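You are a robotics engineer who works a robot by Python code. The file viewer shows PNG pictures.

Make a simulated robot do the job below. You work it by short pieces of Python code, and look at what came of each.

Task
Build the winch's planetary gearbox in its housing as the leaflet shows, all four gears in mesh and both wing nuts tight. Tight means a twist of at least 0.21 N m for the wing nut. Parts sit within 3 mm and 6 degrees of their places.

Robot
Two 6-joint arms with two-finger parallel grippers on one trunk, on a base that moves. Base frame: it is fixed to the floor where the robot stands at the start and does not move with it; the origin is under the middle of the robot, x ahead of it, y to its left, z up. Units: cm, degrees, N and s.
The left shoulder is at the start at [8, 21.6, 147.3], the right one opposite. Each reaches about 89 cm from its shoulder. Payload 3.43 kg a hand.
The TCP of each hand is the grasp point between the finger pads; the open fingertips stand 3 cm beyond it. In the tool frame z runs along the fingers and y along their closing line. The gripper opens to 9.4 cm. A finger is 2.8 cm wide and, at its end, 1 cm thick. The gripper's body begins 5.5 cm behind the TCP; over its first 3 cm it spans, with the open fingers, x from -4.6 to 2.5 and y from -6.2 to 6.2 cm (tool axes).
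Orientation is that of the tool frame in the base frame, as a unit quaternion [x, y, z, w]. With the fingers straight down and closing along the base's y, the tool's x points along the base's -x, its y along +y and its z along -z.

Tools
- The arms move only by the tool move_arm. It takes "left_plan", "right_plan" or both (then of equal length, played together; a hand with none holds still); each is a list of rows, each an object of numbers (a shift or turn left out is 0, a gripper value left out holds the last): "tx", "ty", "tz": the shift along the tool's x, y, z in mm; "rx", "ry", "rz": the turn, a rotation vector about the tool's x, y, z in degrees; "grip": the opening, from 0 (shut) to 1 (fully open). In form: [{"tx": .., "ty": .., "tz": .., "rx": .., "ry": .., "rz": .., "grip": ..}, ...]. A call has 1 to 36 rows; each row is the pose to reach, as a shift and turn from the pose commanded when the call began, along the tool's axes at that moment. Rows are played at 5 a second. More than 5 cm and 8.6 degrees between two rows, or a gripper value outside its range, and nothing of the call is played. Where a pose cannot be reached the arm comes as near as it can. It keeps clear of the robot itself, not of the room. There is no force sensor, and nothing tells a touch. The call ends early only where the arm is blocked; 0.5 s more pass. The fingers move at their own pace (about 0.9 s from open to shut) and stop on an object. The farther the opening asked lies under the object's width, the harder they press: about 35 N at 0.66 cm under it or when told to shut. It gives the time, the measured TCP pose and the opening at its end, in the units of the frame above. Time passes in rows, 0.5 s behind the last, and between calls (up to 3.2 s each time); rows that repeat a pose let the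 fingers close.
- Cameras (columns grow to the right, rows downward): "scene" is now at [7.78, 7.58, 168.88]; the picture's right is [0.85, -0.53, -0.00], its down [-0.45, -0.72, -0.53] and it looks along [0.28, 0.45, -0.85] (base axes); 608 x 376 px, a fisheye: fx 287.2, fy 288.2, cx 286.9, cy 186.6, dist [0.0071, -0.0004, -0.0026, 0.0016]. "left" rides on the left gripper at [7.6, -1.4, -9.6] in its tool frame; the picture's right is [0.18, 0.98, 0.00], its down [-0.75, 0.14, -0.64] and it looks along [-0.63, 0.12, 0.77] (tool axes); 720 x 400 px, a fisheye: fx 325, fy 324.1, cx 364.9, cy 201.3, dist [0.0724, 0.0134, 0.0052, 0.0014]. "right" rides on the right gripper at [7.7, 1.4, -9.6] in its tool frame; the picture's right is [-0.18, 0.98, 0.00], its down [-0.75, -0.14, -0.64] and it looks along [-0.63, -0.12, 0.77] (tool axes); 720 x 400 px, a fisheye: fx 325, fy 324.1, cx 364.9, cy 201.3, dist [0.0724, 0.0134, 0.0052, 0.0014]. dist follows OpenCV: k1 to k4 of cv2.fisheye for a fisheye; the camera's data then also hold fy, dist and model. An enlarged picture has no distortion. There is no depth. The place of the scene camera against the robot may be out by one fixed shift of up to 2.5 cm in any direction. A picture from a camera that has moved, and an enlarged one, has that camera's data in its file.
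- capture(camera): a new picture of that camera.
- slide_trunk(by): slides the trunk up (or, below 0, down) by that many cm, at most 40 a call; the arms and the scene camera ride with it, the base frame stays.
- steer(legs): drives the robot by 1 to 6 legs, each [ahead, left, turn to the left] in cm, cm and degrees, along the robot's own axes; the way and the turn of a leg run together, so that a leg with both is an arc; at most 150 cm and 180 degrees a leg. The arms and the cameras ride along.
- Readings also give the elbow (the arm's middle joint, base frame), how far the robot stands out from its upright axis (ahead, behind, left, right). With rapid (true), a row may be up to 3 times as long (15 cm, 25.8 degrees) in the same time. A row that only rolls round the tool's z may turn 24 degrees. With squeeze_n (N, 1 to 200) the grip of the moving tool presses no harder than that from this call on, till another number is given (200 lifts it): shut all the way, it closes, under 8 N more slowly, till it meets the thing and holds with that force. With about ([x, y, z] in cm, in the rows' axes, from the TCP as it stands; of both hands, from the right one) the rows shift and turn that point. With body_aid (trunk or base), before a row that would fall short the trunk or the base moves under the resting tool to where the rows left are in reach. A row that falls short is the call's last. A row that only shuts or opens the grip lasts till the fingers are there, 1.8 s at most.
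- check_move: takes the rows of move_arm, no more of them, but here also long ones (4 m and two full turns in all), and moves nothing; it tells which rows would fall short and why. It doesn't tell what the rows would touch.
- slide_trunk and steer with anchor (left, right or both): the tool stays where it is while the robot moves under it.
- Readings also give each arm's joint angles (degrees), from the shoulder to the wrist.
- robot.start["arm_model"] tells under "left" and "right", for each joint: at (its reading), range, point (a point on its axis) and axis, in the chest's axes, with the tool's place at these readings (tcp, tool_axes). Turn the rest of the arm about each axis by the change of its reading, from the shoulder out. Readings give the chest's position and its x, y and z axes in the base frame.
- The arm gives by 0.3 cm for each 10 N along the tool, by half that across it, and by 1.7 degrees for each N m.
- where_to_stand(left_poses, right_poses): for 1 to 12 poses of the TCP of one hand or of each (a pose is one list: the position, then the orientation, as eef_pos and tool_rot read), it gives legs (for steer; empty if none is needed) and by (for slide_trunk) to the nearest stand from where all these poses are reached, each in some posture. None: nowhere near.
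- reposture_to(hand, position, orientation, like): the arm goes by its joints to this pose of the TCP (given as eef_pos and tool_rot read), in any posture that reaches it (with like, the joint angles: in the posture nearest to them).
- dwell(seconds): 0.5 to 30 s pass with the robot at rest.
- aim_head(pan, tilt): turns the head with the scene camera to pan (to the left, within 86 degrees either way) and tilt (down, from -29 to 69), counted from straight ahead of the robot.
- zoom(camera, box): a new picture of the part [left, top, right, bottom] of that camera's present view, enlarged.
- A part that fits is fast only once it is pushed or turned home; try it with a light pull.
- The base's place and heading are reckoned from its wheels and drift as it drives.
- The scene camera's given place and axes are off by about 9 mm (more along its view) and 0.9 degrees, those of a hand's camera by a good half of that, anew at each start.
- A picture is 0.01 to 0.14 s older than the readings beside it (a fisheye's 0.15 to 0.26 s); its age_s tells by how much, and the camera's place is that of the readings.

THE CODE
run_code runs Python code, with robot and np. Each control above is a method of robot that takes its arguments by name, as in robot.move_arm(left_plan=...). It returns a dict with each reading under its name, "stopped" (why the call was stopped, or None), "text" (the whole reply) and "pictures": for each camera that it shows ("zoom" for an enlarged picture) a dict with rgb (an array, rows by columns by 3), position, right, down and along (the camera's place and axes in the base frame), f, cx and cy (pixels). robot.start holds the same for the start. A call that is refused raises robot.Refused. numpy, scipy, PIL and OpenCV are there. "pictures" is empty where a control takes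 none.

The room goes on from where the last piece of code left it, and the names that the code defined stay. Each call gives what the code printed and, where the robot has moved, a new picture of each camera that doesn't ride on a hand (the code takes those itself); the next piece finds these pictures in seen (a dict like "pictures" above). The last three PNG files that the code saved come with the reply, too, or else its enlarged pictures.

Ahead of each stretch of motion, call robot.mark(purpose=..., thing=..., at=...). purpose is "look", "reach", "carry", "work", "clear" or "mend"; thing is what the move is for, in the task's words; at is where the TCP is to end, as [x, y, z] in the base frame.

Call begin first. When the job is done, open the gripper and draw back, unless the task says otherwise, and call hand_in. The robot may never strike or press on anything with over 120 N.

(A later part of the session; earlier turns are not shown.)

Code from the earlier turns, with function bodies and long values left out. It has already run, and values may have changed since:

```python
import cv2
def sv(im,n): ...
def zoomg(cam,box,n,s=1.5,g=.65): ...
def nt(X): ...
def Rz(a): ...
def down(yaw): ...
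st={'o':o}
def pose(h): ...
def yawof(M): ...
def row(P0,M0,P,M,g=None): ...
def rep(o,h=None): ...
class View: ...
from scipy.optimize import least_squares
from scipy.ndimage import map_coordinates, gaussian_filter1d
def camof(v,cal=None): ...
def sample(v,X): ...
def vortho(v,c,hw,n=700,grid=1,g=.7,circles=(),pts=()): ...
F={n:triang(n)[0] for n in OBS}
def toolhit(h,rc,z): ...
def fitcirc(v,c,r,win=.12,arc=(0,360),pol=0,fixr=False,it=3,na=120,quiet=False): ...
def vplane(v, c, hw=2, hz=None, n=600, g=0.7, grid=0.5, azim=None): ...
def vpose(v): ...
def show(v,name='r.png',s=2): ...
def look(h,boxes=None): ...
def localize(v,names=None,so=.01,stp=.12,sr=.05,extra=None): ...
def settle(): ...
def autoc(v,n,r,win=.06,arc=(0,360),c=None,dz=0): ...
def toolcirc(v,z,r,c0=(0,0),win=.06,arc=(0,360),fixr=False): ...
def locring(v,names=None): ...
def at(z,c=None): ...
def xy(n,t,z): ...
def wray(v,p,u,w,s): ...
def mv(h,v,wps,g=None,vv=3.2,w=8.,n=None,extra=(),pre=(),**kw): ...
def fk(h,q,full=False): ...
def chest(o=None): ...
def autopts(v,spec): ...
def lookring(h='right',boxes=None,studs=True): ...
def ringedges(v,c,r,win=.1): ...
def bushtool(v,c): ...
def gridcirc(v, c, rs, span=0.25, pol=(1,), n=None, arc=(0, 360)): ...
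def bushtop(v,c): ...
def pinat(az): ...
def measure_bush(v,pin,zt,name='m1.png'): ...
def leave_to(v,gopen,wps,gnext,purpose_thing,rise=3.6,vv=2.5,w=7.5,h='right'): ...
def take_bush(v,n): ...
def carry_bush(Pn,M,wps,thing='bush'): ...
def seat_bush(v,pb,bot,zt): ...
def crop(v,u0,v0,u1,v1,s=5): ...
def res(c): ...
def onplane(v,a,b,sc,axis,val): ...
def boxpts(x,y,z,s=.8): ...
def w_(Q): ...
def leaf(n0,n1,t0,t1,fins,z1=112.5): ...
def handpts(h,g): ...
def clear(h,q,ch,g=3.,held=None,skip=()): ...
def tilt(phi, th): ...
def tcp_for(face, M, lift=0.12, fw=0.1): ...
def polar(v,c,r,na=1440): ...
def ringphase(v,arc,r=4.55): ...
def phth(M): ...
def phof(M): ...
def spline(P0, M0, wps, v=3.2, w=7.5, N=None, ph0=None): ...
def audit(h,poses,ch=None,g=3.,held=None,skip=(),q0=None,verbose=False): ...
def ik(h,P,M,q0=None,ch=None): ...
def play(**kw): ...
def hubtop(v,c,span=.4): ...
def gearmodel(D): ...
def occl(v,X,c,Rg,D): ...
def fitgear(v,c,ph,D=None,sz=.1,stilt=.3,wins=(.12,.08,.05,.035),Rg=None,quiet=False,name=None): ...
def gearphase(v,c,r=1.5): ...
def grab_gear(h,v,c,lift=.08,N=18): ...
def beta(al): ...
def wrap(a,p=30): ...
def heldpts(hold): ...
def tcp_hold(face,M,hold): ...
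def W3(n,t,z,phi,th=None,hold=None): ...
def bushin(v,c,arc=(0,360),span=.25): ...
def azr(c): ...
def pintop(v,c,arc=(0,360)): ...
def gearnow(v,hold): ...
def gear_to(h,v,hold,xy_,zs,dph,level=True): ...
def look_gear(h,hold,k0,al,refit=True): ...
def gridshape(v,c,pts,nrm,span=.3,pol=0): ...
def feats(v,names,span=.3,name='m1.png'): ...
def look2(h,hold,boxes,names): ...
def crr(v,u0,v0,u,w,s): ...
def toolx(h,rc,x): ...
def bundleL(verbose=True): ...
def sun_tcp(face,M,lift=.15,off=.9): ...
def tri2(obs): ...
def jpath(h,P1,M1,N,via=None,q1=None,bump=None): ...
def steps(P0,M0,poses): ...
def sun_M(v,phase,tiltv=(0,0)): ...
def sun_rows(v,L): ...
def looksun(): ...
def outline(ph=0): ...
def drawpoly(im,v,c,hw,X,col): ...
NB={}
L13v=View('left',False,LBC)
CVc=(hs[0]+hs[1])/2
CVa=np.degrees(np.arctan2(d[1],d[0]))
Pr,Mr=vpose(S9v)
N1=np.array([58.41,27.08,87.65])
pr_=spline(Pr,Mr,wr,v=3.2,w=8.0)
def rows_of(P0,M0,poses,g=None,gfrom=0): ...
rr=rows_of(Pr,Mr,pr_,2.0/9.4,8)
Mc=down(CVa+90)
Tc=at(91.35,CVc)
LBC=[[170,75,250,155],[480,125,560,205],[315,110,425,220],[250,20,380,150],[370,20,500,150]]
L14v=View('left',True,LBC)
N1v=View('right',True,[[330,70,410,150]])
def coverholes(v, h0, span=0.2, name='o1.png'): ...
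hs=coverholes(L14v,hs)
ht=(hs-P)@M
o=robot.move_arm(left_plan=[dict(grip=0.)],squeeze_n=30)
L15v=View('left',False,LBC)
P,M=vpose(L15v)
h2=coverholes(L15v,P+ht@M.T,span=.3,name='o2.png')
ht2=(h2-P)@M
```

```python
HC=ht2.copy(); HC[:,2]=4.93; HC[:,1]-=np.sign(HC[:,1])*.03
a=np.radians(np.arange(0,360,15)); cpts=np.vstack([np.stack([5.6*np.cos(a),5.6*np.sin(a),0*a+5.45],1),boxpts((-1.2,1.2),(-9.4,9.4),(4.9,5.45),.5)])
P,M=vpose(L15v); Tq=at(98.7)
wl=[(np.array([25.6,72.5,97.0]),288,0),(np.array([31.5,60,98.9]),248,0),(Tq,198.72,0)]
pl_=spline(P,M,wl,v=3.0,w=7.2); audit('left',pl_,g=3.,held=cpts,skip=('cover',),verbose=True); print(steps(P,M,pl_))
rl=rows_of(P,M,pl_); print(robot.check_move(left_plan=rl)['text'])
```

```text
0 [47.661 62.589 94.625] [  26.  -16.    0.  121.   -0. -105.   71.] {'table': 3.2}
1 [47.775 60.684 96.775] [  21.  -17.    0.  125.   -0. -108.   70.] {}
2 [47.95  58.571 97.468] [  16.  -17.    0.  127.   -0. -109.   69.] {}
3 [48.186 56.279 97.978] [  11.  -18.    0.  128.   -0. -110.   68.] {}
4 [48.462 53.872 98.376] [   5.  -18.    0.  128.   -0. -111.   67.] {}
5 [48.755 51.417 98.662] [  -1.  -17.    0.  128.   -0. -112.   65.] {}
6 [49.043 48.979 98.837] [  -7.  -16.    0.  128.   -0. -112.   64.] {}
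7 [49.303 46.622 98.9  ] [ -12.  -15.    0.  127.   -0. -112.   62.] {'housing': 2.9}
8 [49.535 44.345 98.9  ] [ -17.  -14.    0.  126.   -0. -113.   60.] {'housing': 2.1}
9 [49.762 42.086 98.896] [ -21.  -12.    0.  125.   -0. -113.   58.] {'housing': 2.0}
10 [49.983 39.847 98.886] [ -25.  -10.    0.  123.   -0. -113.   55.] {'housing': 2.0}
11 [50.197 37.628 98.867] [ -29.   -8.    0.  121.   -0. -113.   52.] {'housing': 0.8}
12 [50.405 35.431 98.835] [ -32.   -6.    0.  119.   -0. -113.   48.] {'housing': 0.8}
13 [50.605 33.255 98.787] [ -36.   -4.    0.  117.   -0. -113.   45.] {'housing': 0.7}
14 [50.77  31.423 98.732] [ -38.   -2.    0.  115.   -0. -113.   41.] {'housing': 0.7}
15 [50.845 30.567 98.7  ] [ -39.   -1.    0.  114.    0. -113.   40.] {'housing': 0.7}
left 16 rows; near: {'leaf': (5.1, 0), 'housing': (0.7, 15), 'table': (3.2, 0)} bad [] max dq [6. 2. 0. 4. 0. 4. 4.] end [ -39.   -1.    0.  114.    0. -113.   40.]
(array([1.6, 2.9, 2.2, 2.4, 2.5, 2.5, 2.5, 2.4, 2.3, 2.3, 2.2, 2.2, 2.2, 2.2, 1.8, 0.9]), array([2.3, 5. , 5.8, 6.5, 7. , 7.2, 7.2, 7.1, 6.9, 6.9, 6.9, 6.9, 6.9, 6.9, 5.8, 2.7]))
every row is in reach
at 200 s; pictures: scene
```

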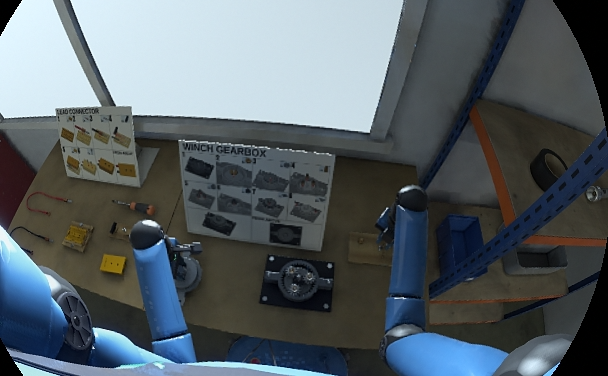

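```python
play(left_plan=rl); settle()
L16v=View('left',True,[]); show(L16v,'l.png'); zoomg('left',[170,0,560,250],'z.png')
```

```text
left [37.79 45.43 98.86] yaw 18.53 z-axis [0.23 0.04] grip 2.95 j [-39.2, -1.8, 0.0, 114.7, -0.1, -112.7, 39.5]
t 203.6 stopped None chest z 146.72
at 204 s; pictures: scene, l.png, z.png
```

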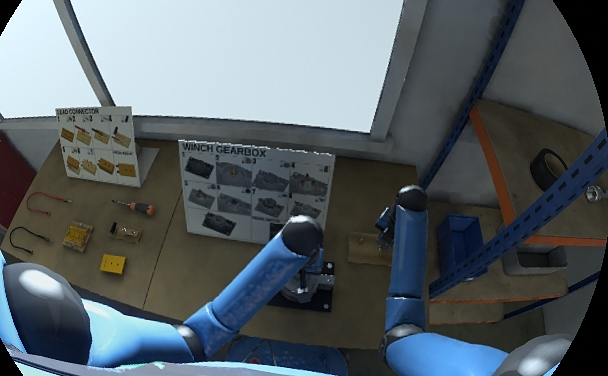

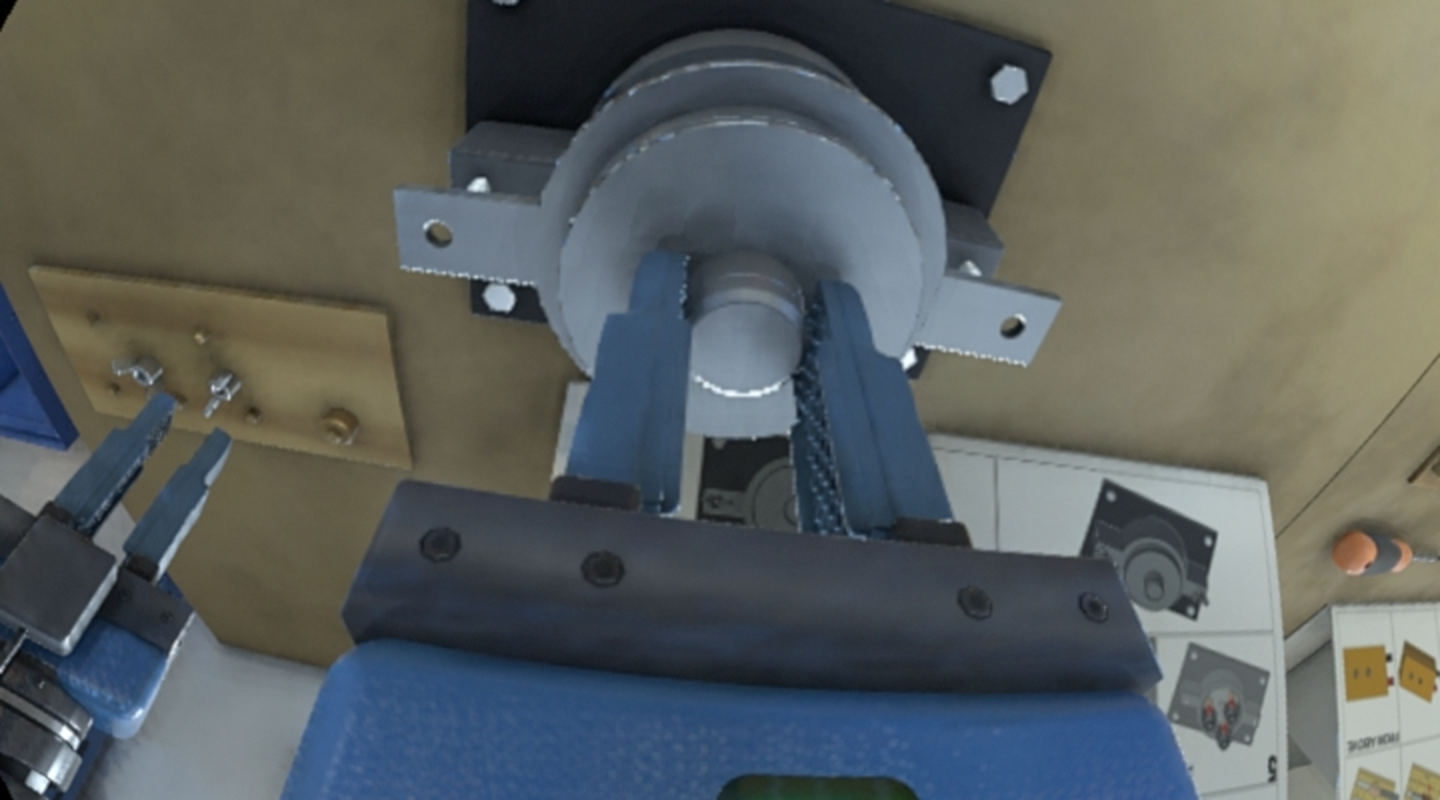

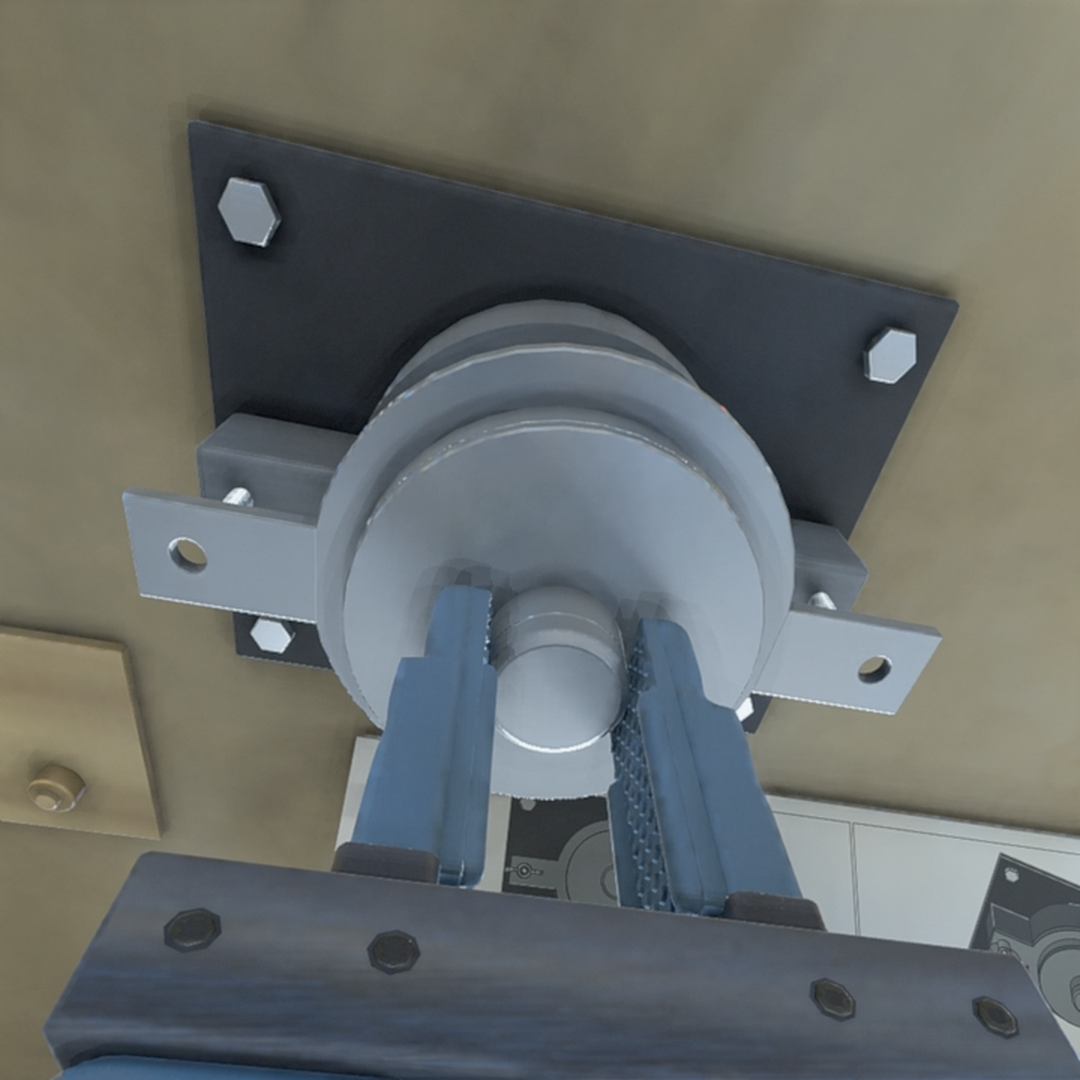

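```python
LBD=[[170,75,250,155],[480,125,560,205],[200,0,330,80],[470,10,545,85],[215,115,285,185]]
def lookcover(names=('boltA','boltC','boltD')):
    v=View('left',False,LBD); feats(v,list(names),span=.4); localize(v,list(names)); P,M=vpose(v)
    h=P+HC@M.T; h2=coverholes(v,h,span=.1); print('hole shift in hand',(h2-h)@M)
    print('holes - studs',h[0]-F['studR'],h[1]-F['studL']); return v
L16v=lookcover()
```

```text
boltA [0.025 0.015 0.   ] 8.99
  boltC [0.06  0.065 0.   ] 5.97
  boltD [0.135 0.035 0.   ] 9.15
loc d [-0.104 -0.045  0.075 -0.026 -0.019  0.137] sd [0.019 0.021 0.016] cost 6.6 TCP [37.8   45.493 98.776] yaw 18.63 tilt [0.241 0.042] reading [37.78 45.44 98.86]
hole shift in hand [[-0.02  -0.033  0.   ]
 [ 0.029 -0.022 -0.   ]]
holes - studs [-0.305  0.011  2.476] [-0.263  0.032  2.465]
at 204 s; pictures: m1.png, o1.png
```

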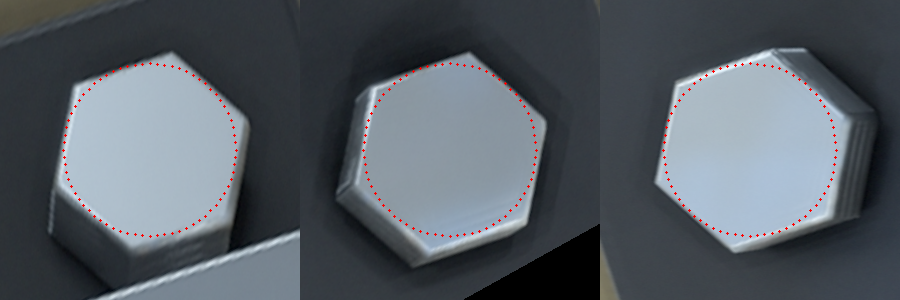

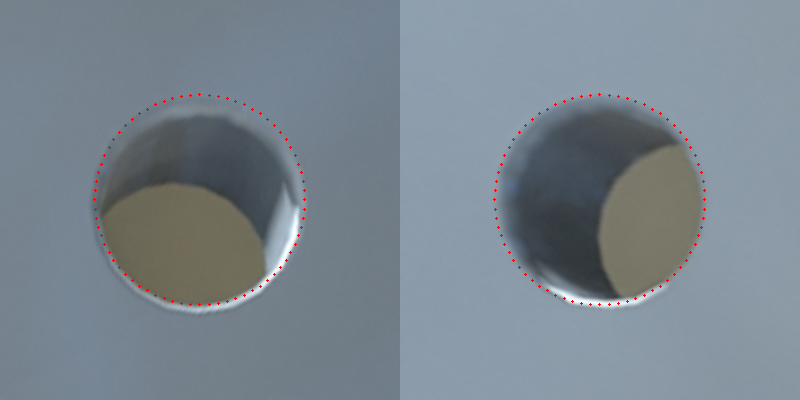

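```python
def cover_rows(v,zs,g=None):
    P,M=vpose(v); h=P+HC@M.T; d=h[1]-h[0]; s=F['studL']-F['studR']
    dy=np.degrees(np.arctan2(s[1],s[0])-np.arctan2(d[1],d[0])); M2=down(yawof(M)+dy)
    return [row(P,M,at(z)-M2@HC.mean(0),M2,g) for z in zs]
play(left_plan=cover_rows(L16v,[93.3,92.6,92.25,92.15])); settle()
L17v=lookcover(); zoomg('left',[170,0,560,250],'z.png')
```

```text
left [38.06 45.51 97.19] yaw 18.53 z-axis [0.23 0.04] grip 2.95 j [-39.2, -2.1, 0.0, 111.9, -0.1, -109.7, 39.5]
t 205.0 stopped None chest z 146.72
  boltA [ 0.055 -0.115  0.   ] 8.43
  boltC [ 0.05 -0.07  0.  ] 5.69
  boltD [ 0.11  -0.055  0.   ] 8.87
loc d [-0.079  0.073  0.008 -0.019 -0.012  0.143] sd [0.018 0.02  0.015] cost 6.5 TCP [38.045 45.436 97.121] yaw 18.65 tilt [0.25  0.054] reading [38.08 45.5  97.22]
hole shift in hand [[-0.02  -0.033  0.   ]
 [ 0.029 -0.022 -0.   ]]
holes - studs [-0.055 -0.044  0.82 ] [-0.02  -0.025  0.811]
at 206 s; pictures: scene, m1.png, o1.png, z.png
```

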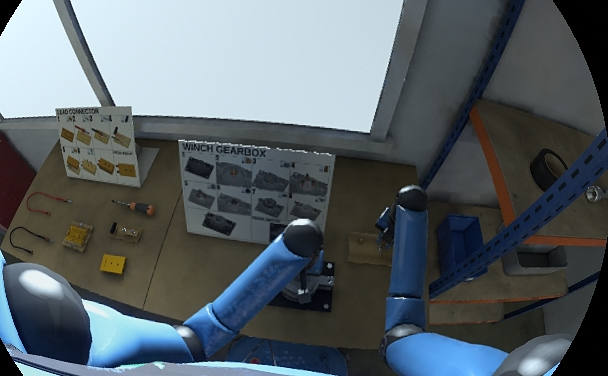

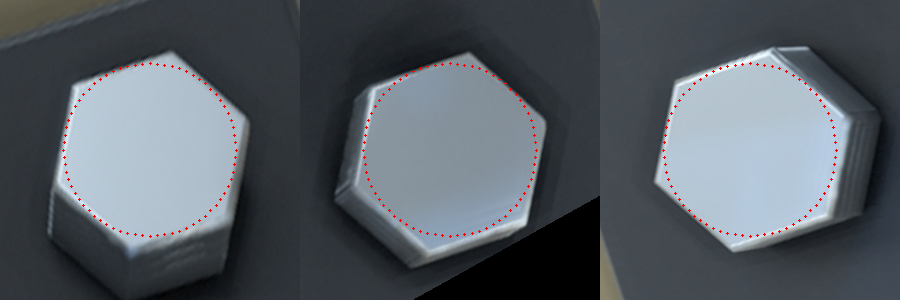

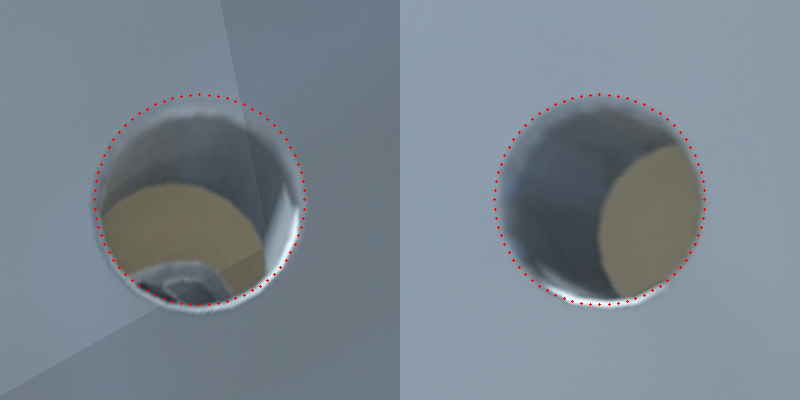

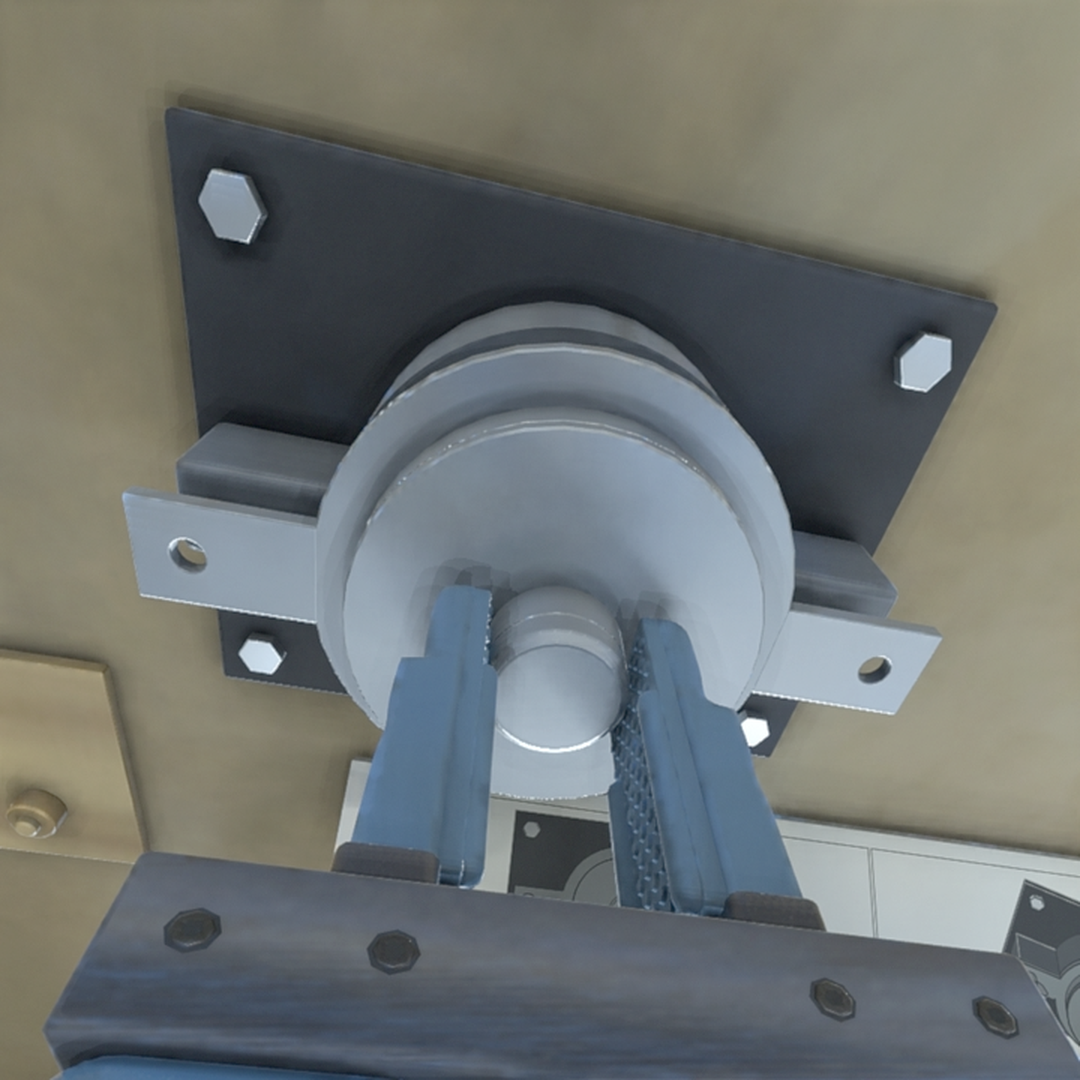

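```python
play(left_plan=cover_rows(L17v,[92.0,91.7,91.4,91.1])); settle()
L18v=lookcover(); zoomg('left',[170,0,560,250],'z.png')
```

```text
left [38.22 45.42 95.98] yaw 19.00 z-axis [-0.32 -0.17] grip 2.95 j [-38.8, -2.2, 0.0, 110.1, 0.2, -108.0, 39.7]
t 206.7 stopped None chest z 146.72
  boltA [ 0.09 -0.07  0.  ] 8.75
  boltC [0.125 0.01  0.   ] 6.6
  boltD [ 0.24 -0.07  0.  ] 13.28
loc d [-0.182  0.027  0.118 -0.02   0.014  0.181] sd [0.017 0.02  0.014] cost 12.0 TCP [38.073 45.531 96.03 ] yaw 19.08 tilt [-0.109 -0.231] reading [38.23 45.43 95.98]
hole shift in hand [[-0.015 -0.032  0.   ]
 [ 0.021 -0.014  0.   ]]
holes - studs [ 0.     0.047 -0.25 ] [-0.08   0.026 -0.302]
at 207 s; pictures: scene, m1.png, o1.png, z.png
```

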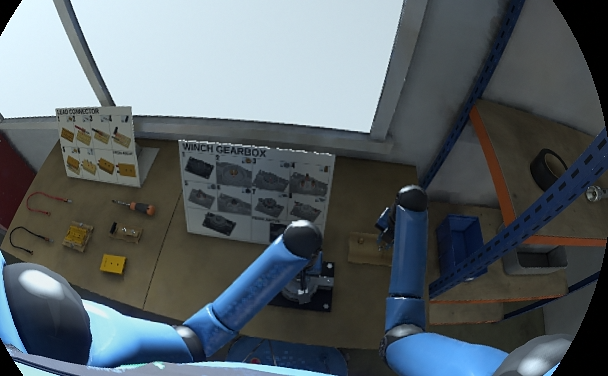

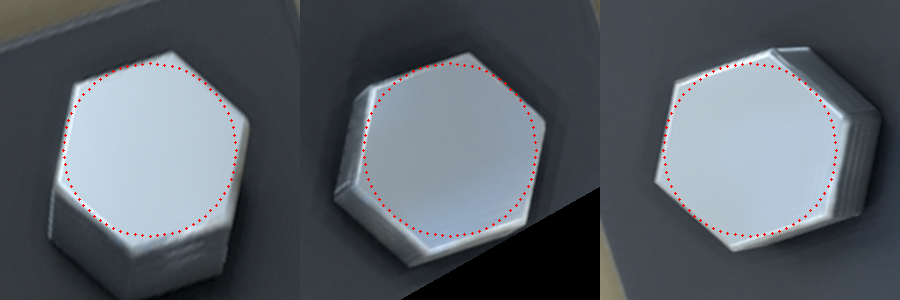

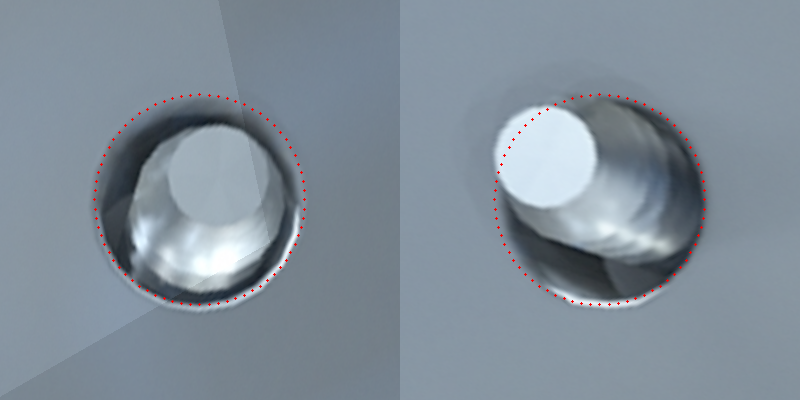

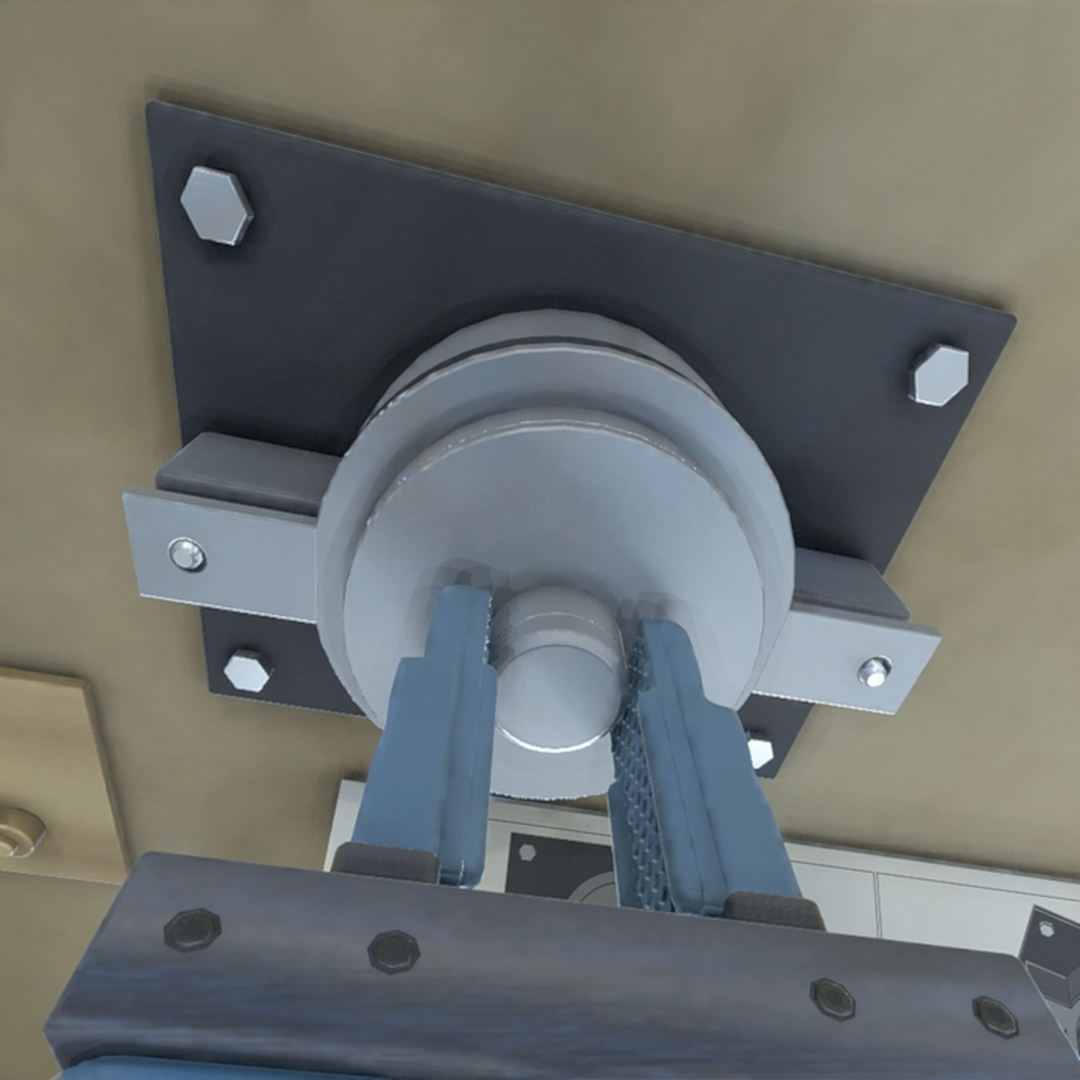

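```python
play(left_plan=cover_rows(L18v,[90.8,90.5,90.3,90.15])); settle()
L19v=lookcover(); zoomg('left',[170,0,560,250],'z.png')
```

```text
left [38.13 45.42 95.23] yaw 18.64 z-axis [-0.26  0.19] grip 2.95 j [-38.9, -2.3, 0.0, 108.6, 0.0, -106.6, 39.3]
t 208.3 stopped None chest z 146.73
  boltA [ 0.105 -0.105  0.   ] 8.4
  boltC [ 0.12 -0.04  0.  ] 6.09
  boltD [ 0.205 -0.06   0.   ] 12.0
loc d [-0.162  0.058  0.05  -0.025 -0.007  0.172] sd [0.017 0.019 0.014] cost 10.1 TCP [38.127 45.477 95.196] yaw 18.70 tilt [-0.234  0.055] reading [38.14 45.44 95.23]
hole shift in hand [[-0.025 -0.019 -0.   ]
 [ 0.013  0.01   0.   ]]
holes - studs [-0.008 -0.    -1.128] [ 0.013  0.014 -1.092]
at 209 s; pictures: scene, m1.png, o1.png, z.png
```

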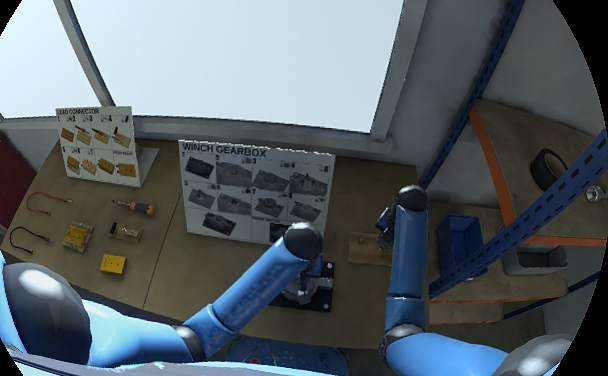

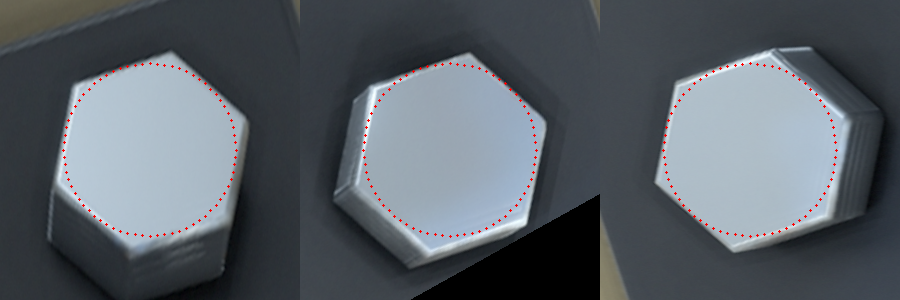

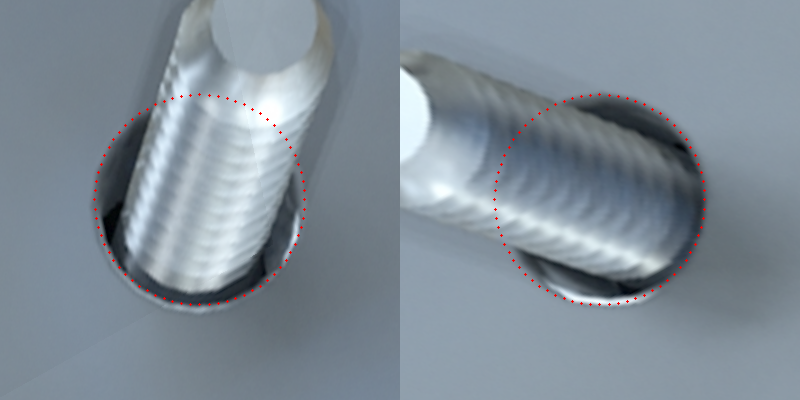

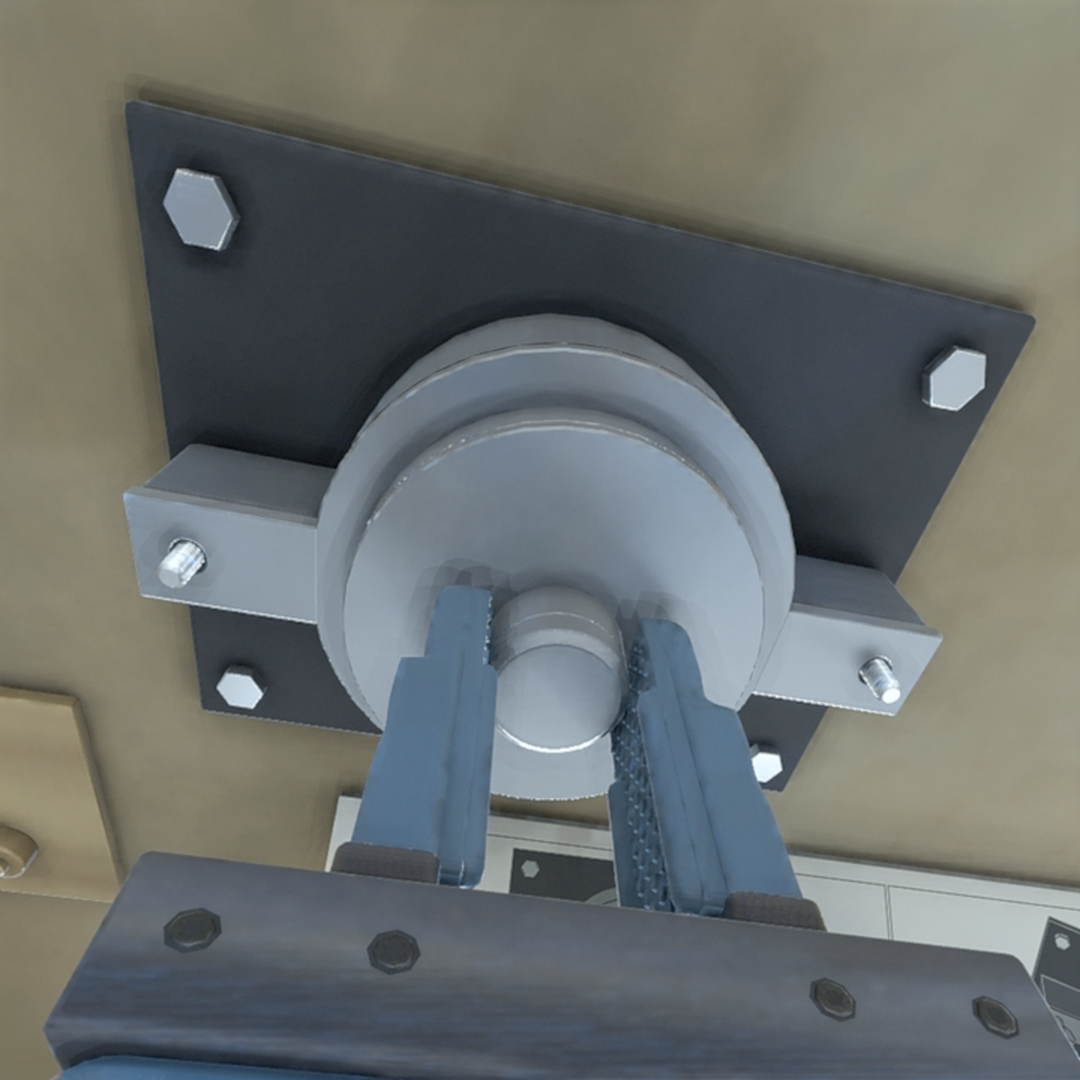

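```python
P,M=vpose(L19v); Tl=xy(48,61.5,98.0)
robot.mark(purpose='clear',thing='cover',at=list(map(float,Tl)))
g=4.3/9.4
wl=[(P+[0,0,2.6],198.7,0),(xy(50.8,35,98.7),196,0),(xy(50,48,98.6),183,0),(Tl,168,0)]
pl_=spline(P,M,wl,v=3.3,w=7.2); audit('left',pl_,g=4.3,skip=('cover',)); print([np.round(nt(p),1) for p,m in pl_[:5]])
rl=[row(P,M,P+[0,0,.1],M,g)]*2+[row(P,M,P+[0,0,1.0],M,g),row(P,M,P+[0,0,2.4],M,g)]
pl_=spline(P+[0,0,2.4],M,wl[1:],v=3.3,w=7.2); rl+=rows_of(P,M,pl_,g); print([np.round(nt(p),1) for p,m in pl_[:3]])
play(left_plan=rl); settle()
L20v=View('left',True,[]); show(L20v,'l.png')
```

```text
left 12 rows; near: {'housing': (2.2, 0)} bad [] max dq [ 7.  3.  0.  4.  0.  2. 11.] end [  23.  -16.    0.  126.    0. -111.  -53.]
[array([50.9, 30.6, 97.1]), array([50.8, 32.1, 98.4]), array([50.8, 35.7, 98.7]), array([50.7, 38.9, 98.7]), array([50.5, 42. , 98.7])]
[array([50.9, 32.1, 98.1]), array([50.8, 35.3, 98.7]), array([50.7, 38.4, 98.7])]
left [25.27 73.67 97.98] yaw -12.17 z-axis [0.13 0.1 ] grip 4.3 j [23.0, -15.9, 0.0, 126.2, 0.0, -110.1, -53.4]
t 212.2 stopped None chest z 146.72
at 213 s; pictures: scene, l.png
```

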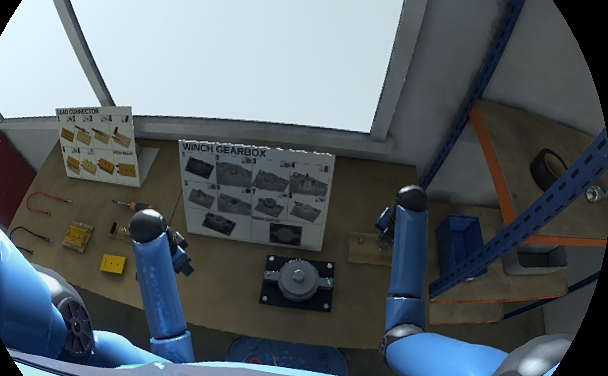

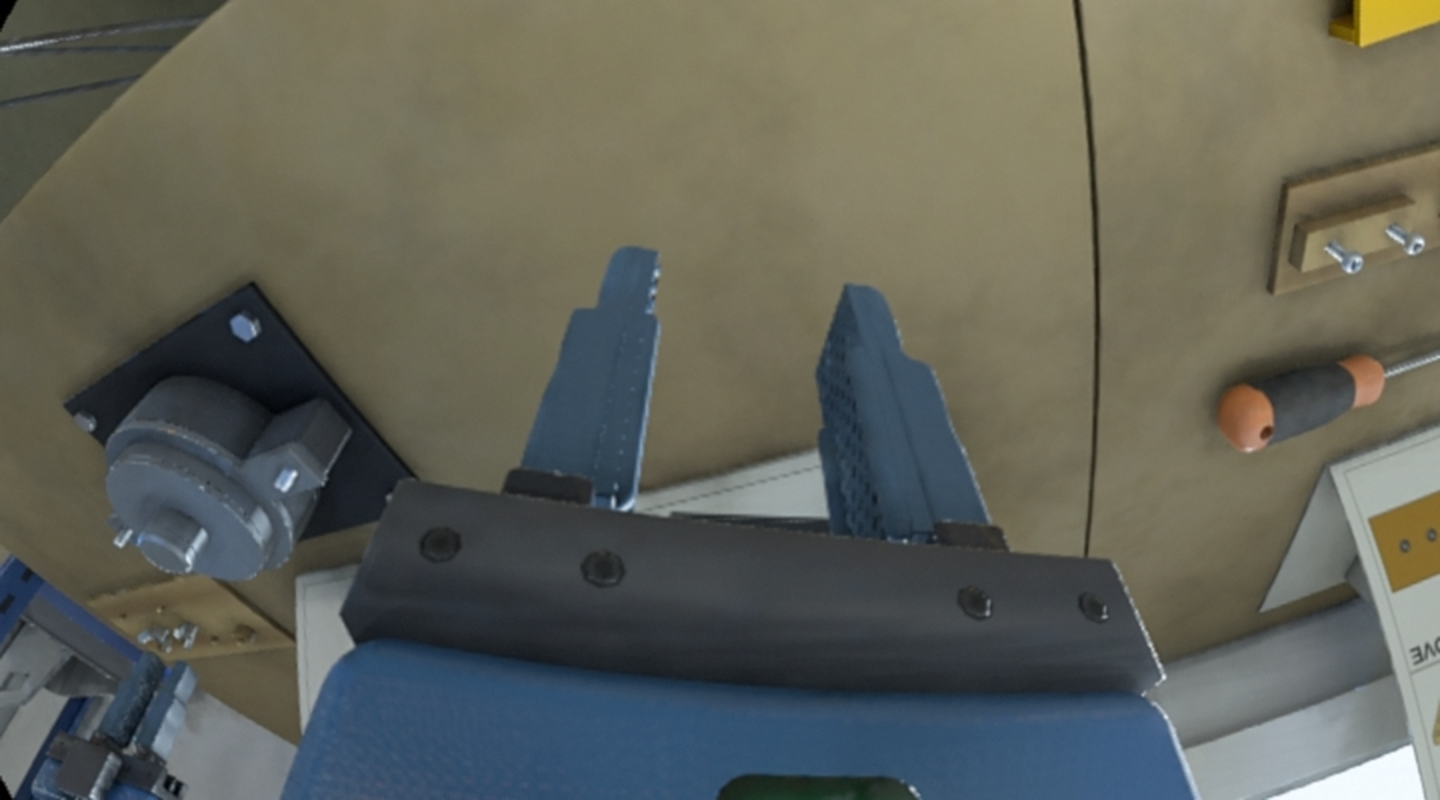

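```python
N1v=View('right',False,[[345,90,400,160],[410,30,490,90]]); P,M=vpose(N1v); print(P,yawof(M))
c,q=gridcirc(N1v,N1,[.36,.59],span=.3,pol=(0,0)); print(c,q,M.T@(c-P))
sv(vortho(N1v,c,2,900,.5,circles=[(c,.36),(c,.59),(c,.3),(c,.65)]),'o1.png')
c2,q=gridcirc(N1v,NB['n2'],[.36,.59],span=.3,pol=(0,0)); print(c2,q)
sv(vortho(N1v,c2,2,900,.5,circles=[(c2,.36),(c2,.59)]),'o2.png')
zoomg('left',[50,280,130,370],'z.png',1.2)
```

```text
[58.364 27.172 93.292] 164.53855514340424
[58.295 27.04  87.65 ] 2.4028504785465 [-0.006  0.133  5.642]
[59.882 22.121 87.663] 2.19493472245082
at 213 s; pictures: o1.png, o2.png, z.png
```

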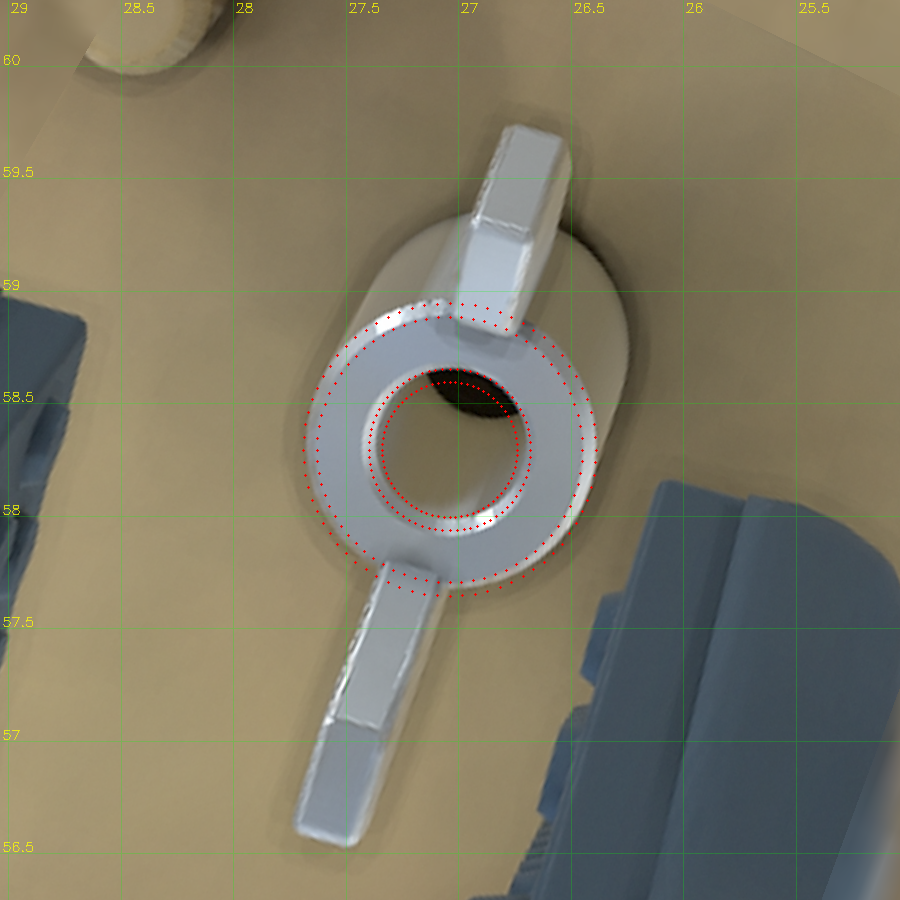

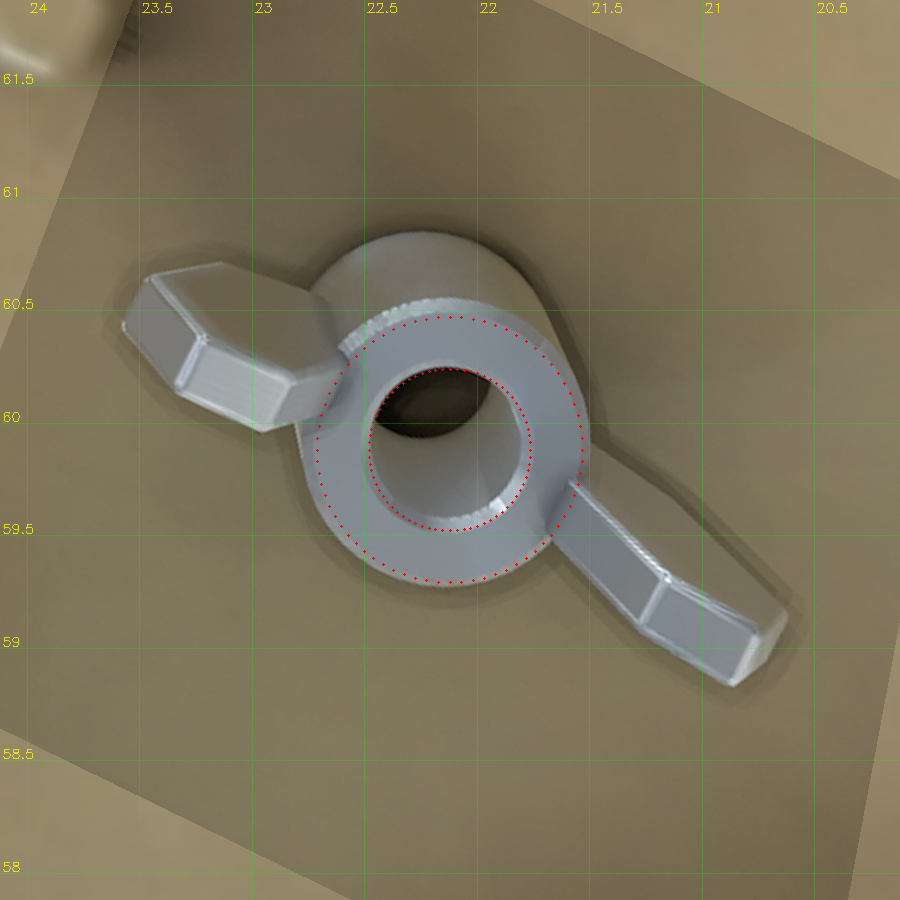

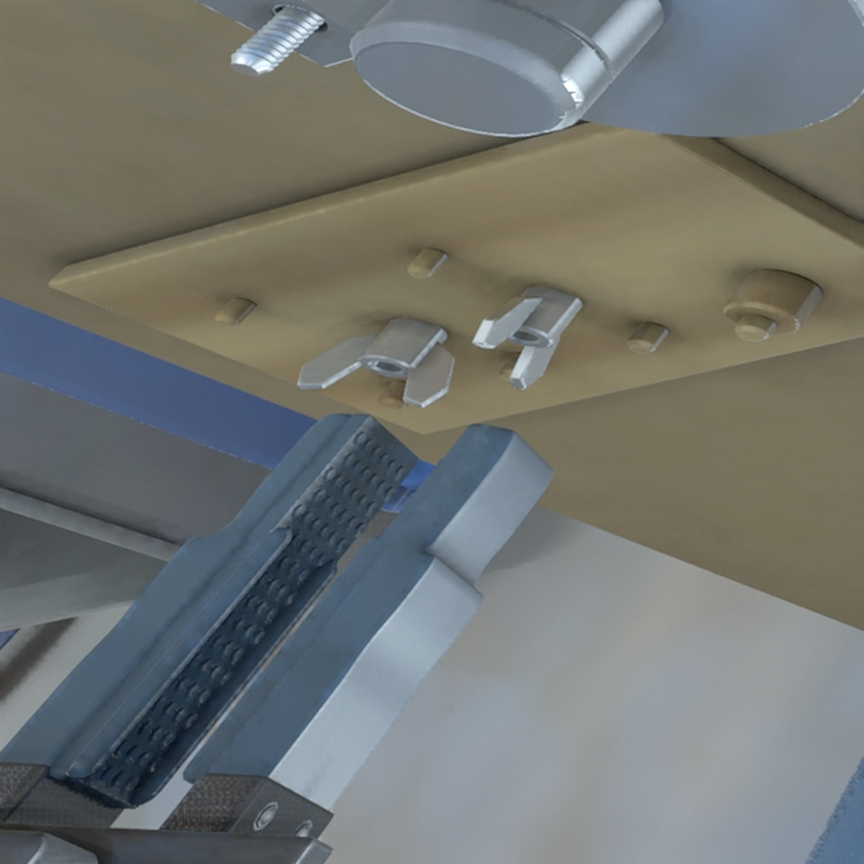

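```python
def nutmodel(D):
    P=[];Nm=[];K=[]
    for a in np.radians(np.arange(0,360,10)):
        u=np.array([np.cos(a),np.sin(a),0]); P.append(u*D['ri']); Nm.append(u); K.append(0)
        if abs(u[1])>.5: P.append(u*D['ro']); Nm.append(u); K.append(1)
    for sx in (1,-1):
        for x in np.linspace(D['x0']+.05,D['x1']-.05,8):
            for sy in (1,-1): P.append([sx*x,sy*D['w'],D['h']]); Nm.append([0,sy,0]); K.append(2)
        for y in np.linspace(-.08,.08,6):
            P.append([sx*D['x1'],y,D['h']]); Nm.append([sx,0,0]); K.append(3)
            P.append([sx*D['x0'],y,D['h']]); Nm.append([sx,0,0]); K.append(4)
    return np.array(P,float),np.array(Nm,float),np.array(K)
ND=dict(ri=.375,ro=.595,x0=.92,x1=1.37,w=.125,h=.77)
def seen_pts(v,X):
    C,_=camof(v); P,M=vpose(v); g=v.grip+.05; vis=np.ones(len(X),bool); d=C-X; d/=np.linalg.norm(d,axis=1,keepdims=True)
    for s_ in np.linspace(.03,9,150):
        T=(X+d*s_-P)@M; ay=abs(T[:,1]); vis&=~((abs(T[:,0])<1.45)&(T[:,2]<3.1)&(ay>g/2-np.where(T[:,2]<1.6,.3,.1))&(ay<g/2+np.where(T[:,2]<1.7,1.7,1.1)))
    return vis
def fitnut(v,c,az,D=None,sz=.05,wins=(.08,.05,.03),name='g.png',quiet=False,Rg=None):
    D=D or ND; Pm,Nm,K=nutmodel(D); c=np.array(c,float); c0=c.copy(); C,_=camof(v); R0=np.eye(3) if Rg is None else Rg
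    for win in wins:
        Rg=Rz(az)@R0; X=c+Pm@Rg.T; Nw=Nm@Rg.T; vis=seen_pts(v,X); ss=np.arange(-win-.012,win+.012,.003)
        I=np.sqrt(sample(v,X[:,None]+ss[None,:,None]*Nw[:,None]).clip(0)); Gd=np.linalg.norm(gaussian_filter1d(I,2.5,axis=1,order=1),axis=2)
        k=Gd[:,4:-4].argmax(1)+4; sg=Gd[np.arange(len(X)),k]; ok=vis&(sg>.25*np.median(sg[vis])); rd=X+ss[k,None]*Nw-C
        def res(x):
            R2=Rz(az+x[3])@R0; X2=c+x[:3]+Pm@R2.T; Q=C+rd*((X2[:,2]-C[2])/rd[:,2])[:,None]; e=((Q-X2)*(Nm@R2.T)).sum(1); st['e']=e
            e=e[ok]/.012; return np.r_[np.sign(e)*np.sqrt(np.log1p(e*e)),(c[2]+x[2]-c0[2])/sz]
        s=least_squares(res,np.zeros(4),x_scale=[.01,.01,.01,.3]); res(s.x); c=c+s.x[:3]; az+=s.x[3]
    e=st['e']; P,M=vpose(v)
    if not quiet: print('nut',c,'az %.2f'%az,'in tool',M.T@(c-P),'rel az %.2f'%wrap(az-yawof(M),180),'n',ok.sum(),'mad %.4f'%np.median(abs(e[ok])),'bias',np.array([np.median(e[ok&(K==j)]) if (ok&(K==j)).any() else 0 for j in range(5)]))
    if name: sv(vortho(v,c,2,800,0,pts=()) if 0 else drawpts(v,c,2,(c+Pm@(Rz(az)@R0).T)[ok]),name)
    return c,az
def drawpts(v,c,hw,X,n=800):
    im=vortho(v,c,hw,n,0); C,_=camof(v); Q=C+(X-C)*((c[2]-C[2])/(X[:,2:]-C[2]))
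    for q in Q: cv2.circle(im,(int((c[1]+hw-q[1])/2/hw*n),int((c[0]+hw-q[0])/2/hw*n)),1,(255,0,0),-1)
    return im
cn,an=fitnut(N1v,c,-16.5,sz=.01,name='g1.png'); cn2,an2=fitnut(N1v,c2,63,sz=.01,name='g2.png')
```

```text
nut [58.285 27.043 87.651] az -17.01 in tool [-0.016  0.133  5.642] rel az -1.55 n 105 mad 0.0097 bias [-0.003  0.01   0.008 -0.016  0.001]
nut [59.883 22.123 87.664] az 62.04 in tool [2.835 4.449 5.625] rel az 77.50 n 106 mad 0.0078 bias [-0.008  0.014 -0.003  0.001  0.004]
at 213 s; pictures: g1.png, g2.png
```

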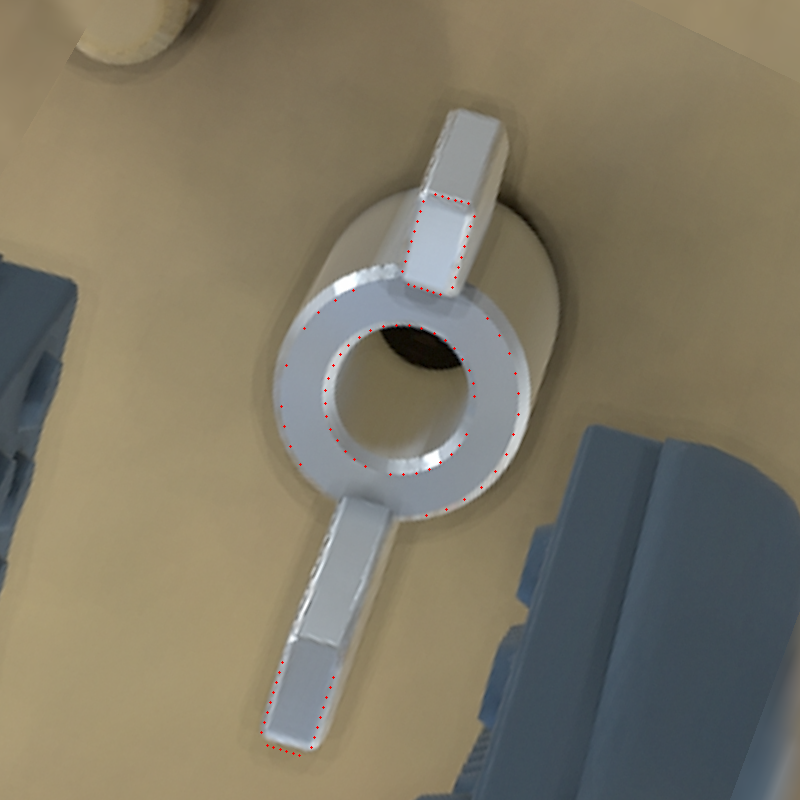

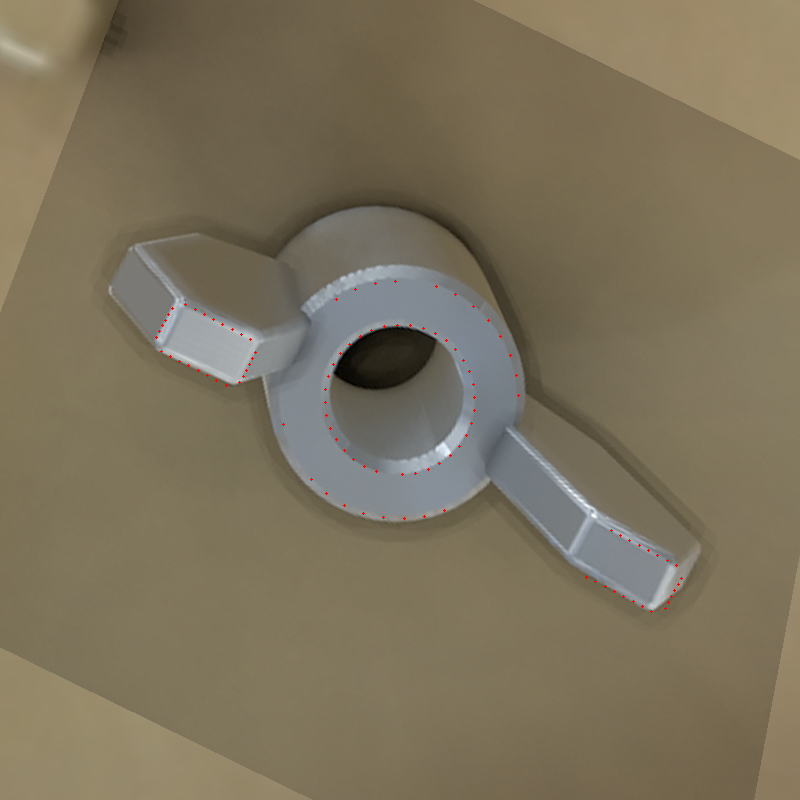

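```python
ND.update(x1=1.35,ro=.605)
P,M=vpose(N1v); Mn=down(an+180); Tn=cn+[0,0,3.27]
robot.mark(purpose='reach',thing='first wing nut',at=list(map(float,Tn)))
play(right_plan=[row(P,M,Tn+[0,0,z],Mn) for z in (1.5,.5,.1,0)]); settle()
N2v=View('right',False,[[345,105,410,190]]); cn_,an_=fitnut(N2v,cn,an,sz=.1,wins=(.15,.08,.05,.03))
P,M=vpose(N2v); print(P)
zoomg('left',[70,295,120,345],'z.png',1.2)
```

```text
right [58.33 27.02 90.77] yaw 162.98 z-axis [0.26 0.19] grip 2.05 j [2.8, 6.3, 0.0, 90.9, 0.0, -96.9, -147.6]
t 213.8 stopped None chest z 146.72
nut [58.333 26.97  87.626] az -15.99 in tool [-0.082 -0.015  3.251] rel az 0.99 n 107 mad 0.0093 bias [-0.002  0.005  0.005  0.01   0.025]
[58.395 26.928 90.877]
at 214 s; pictures: scene, g.png, z.png
```

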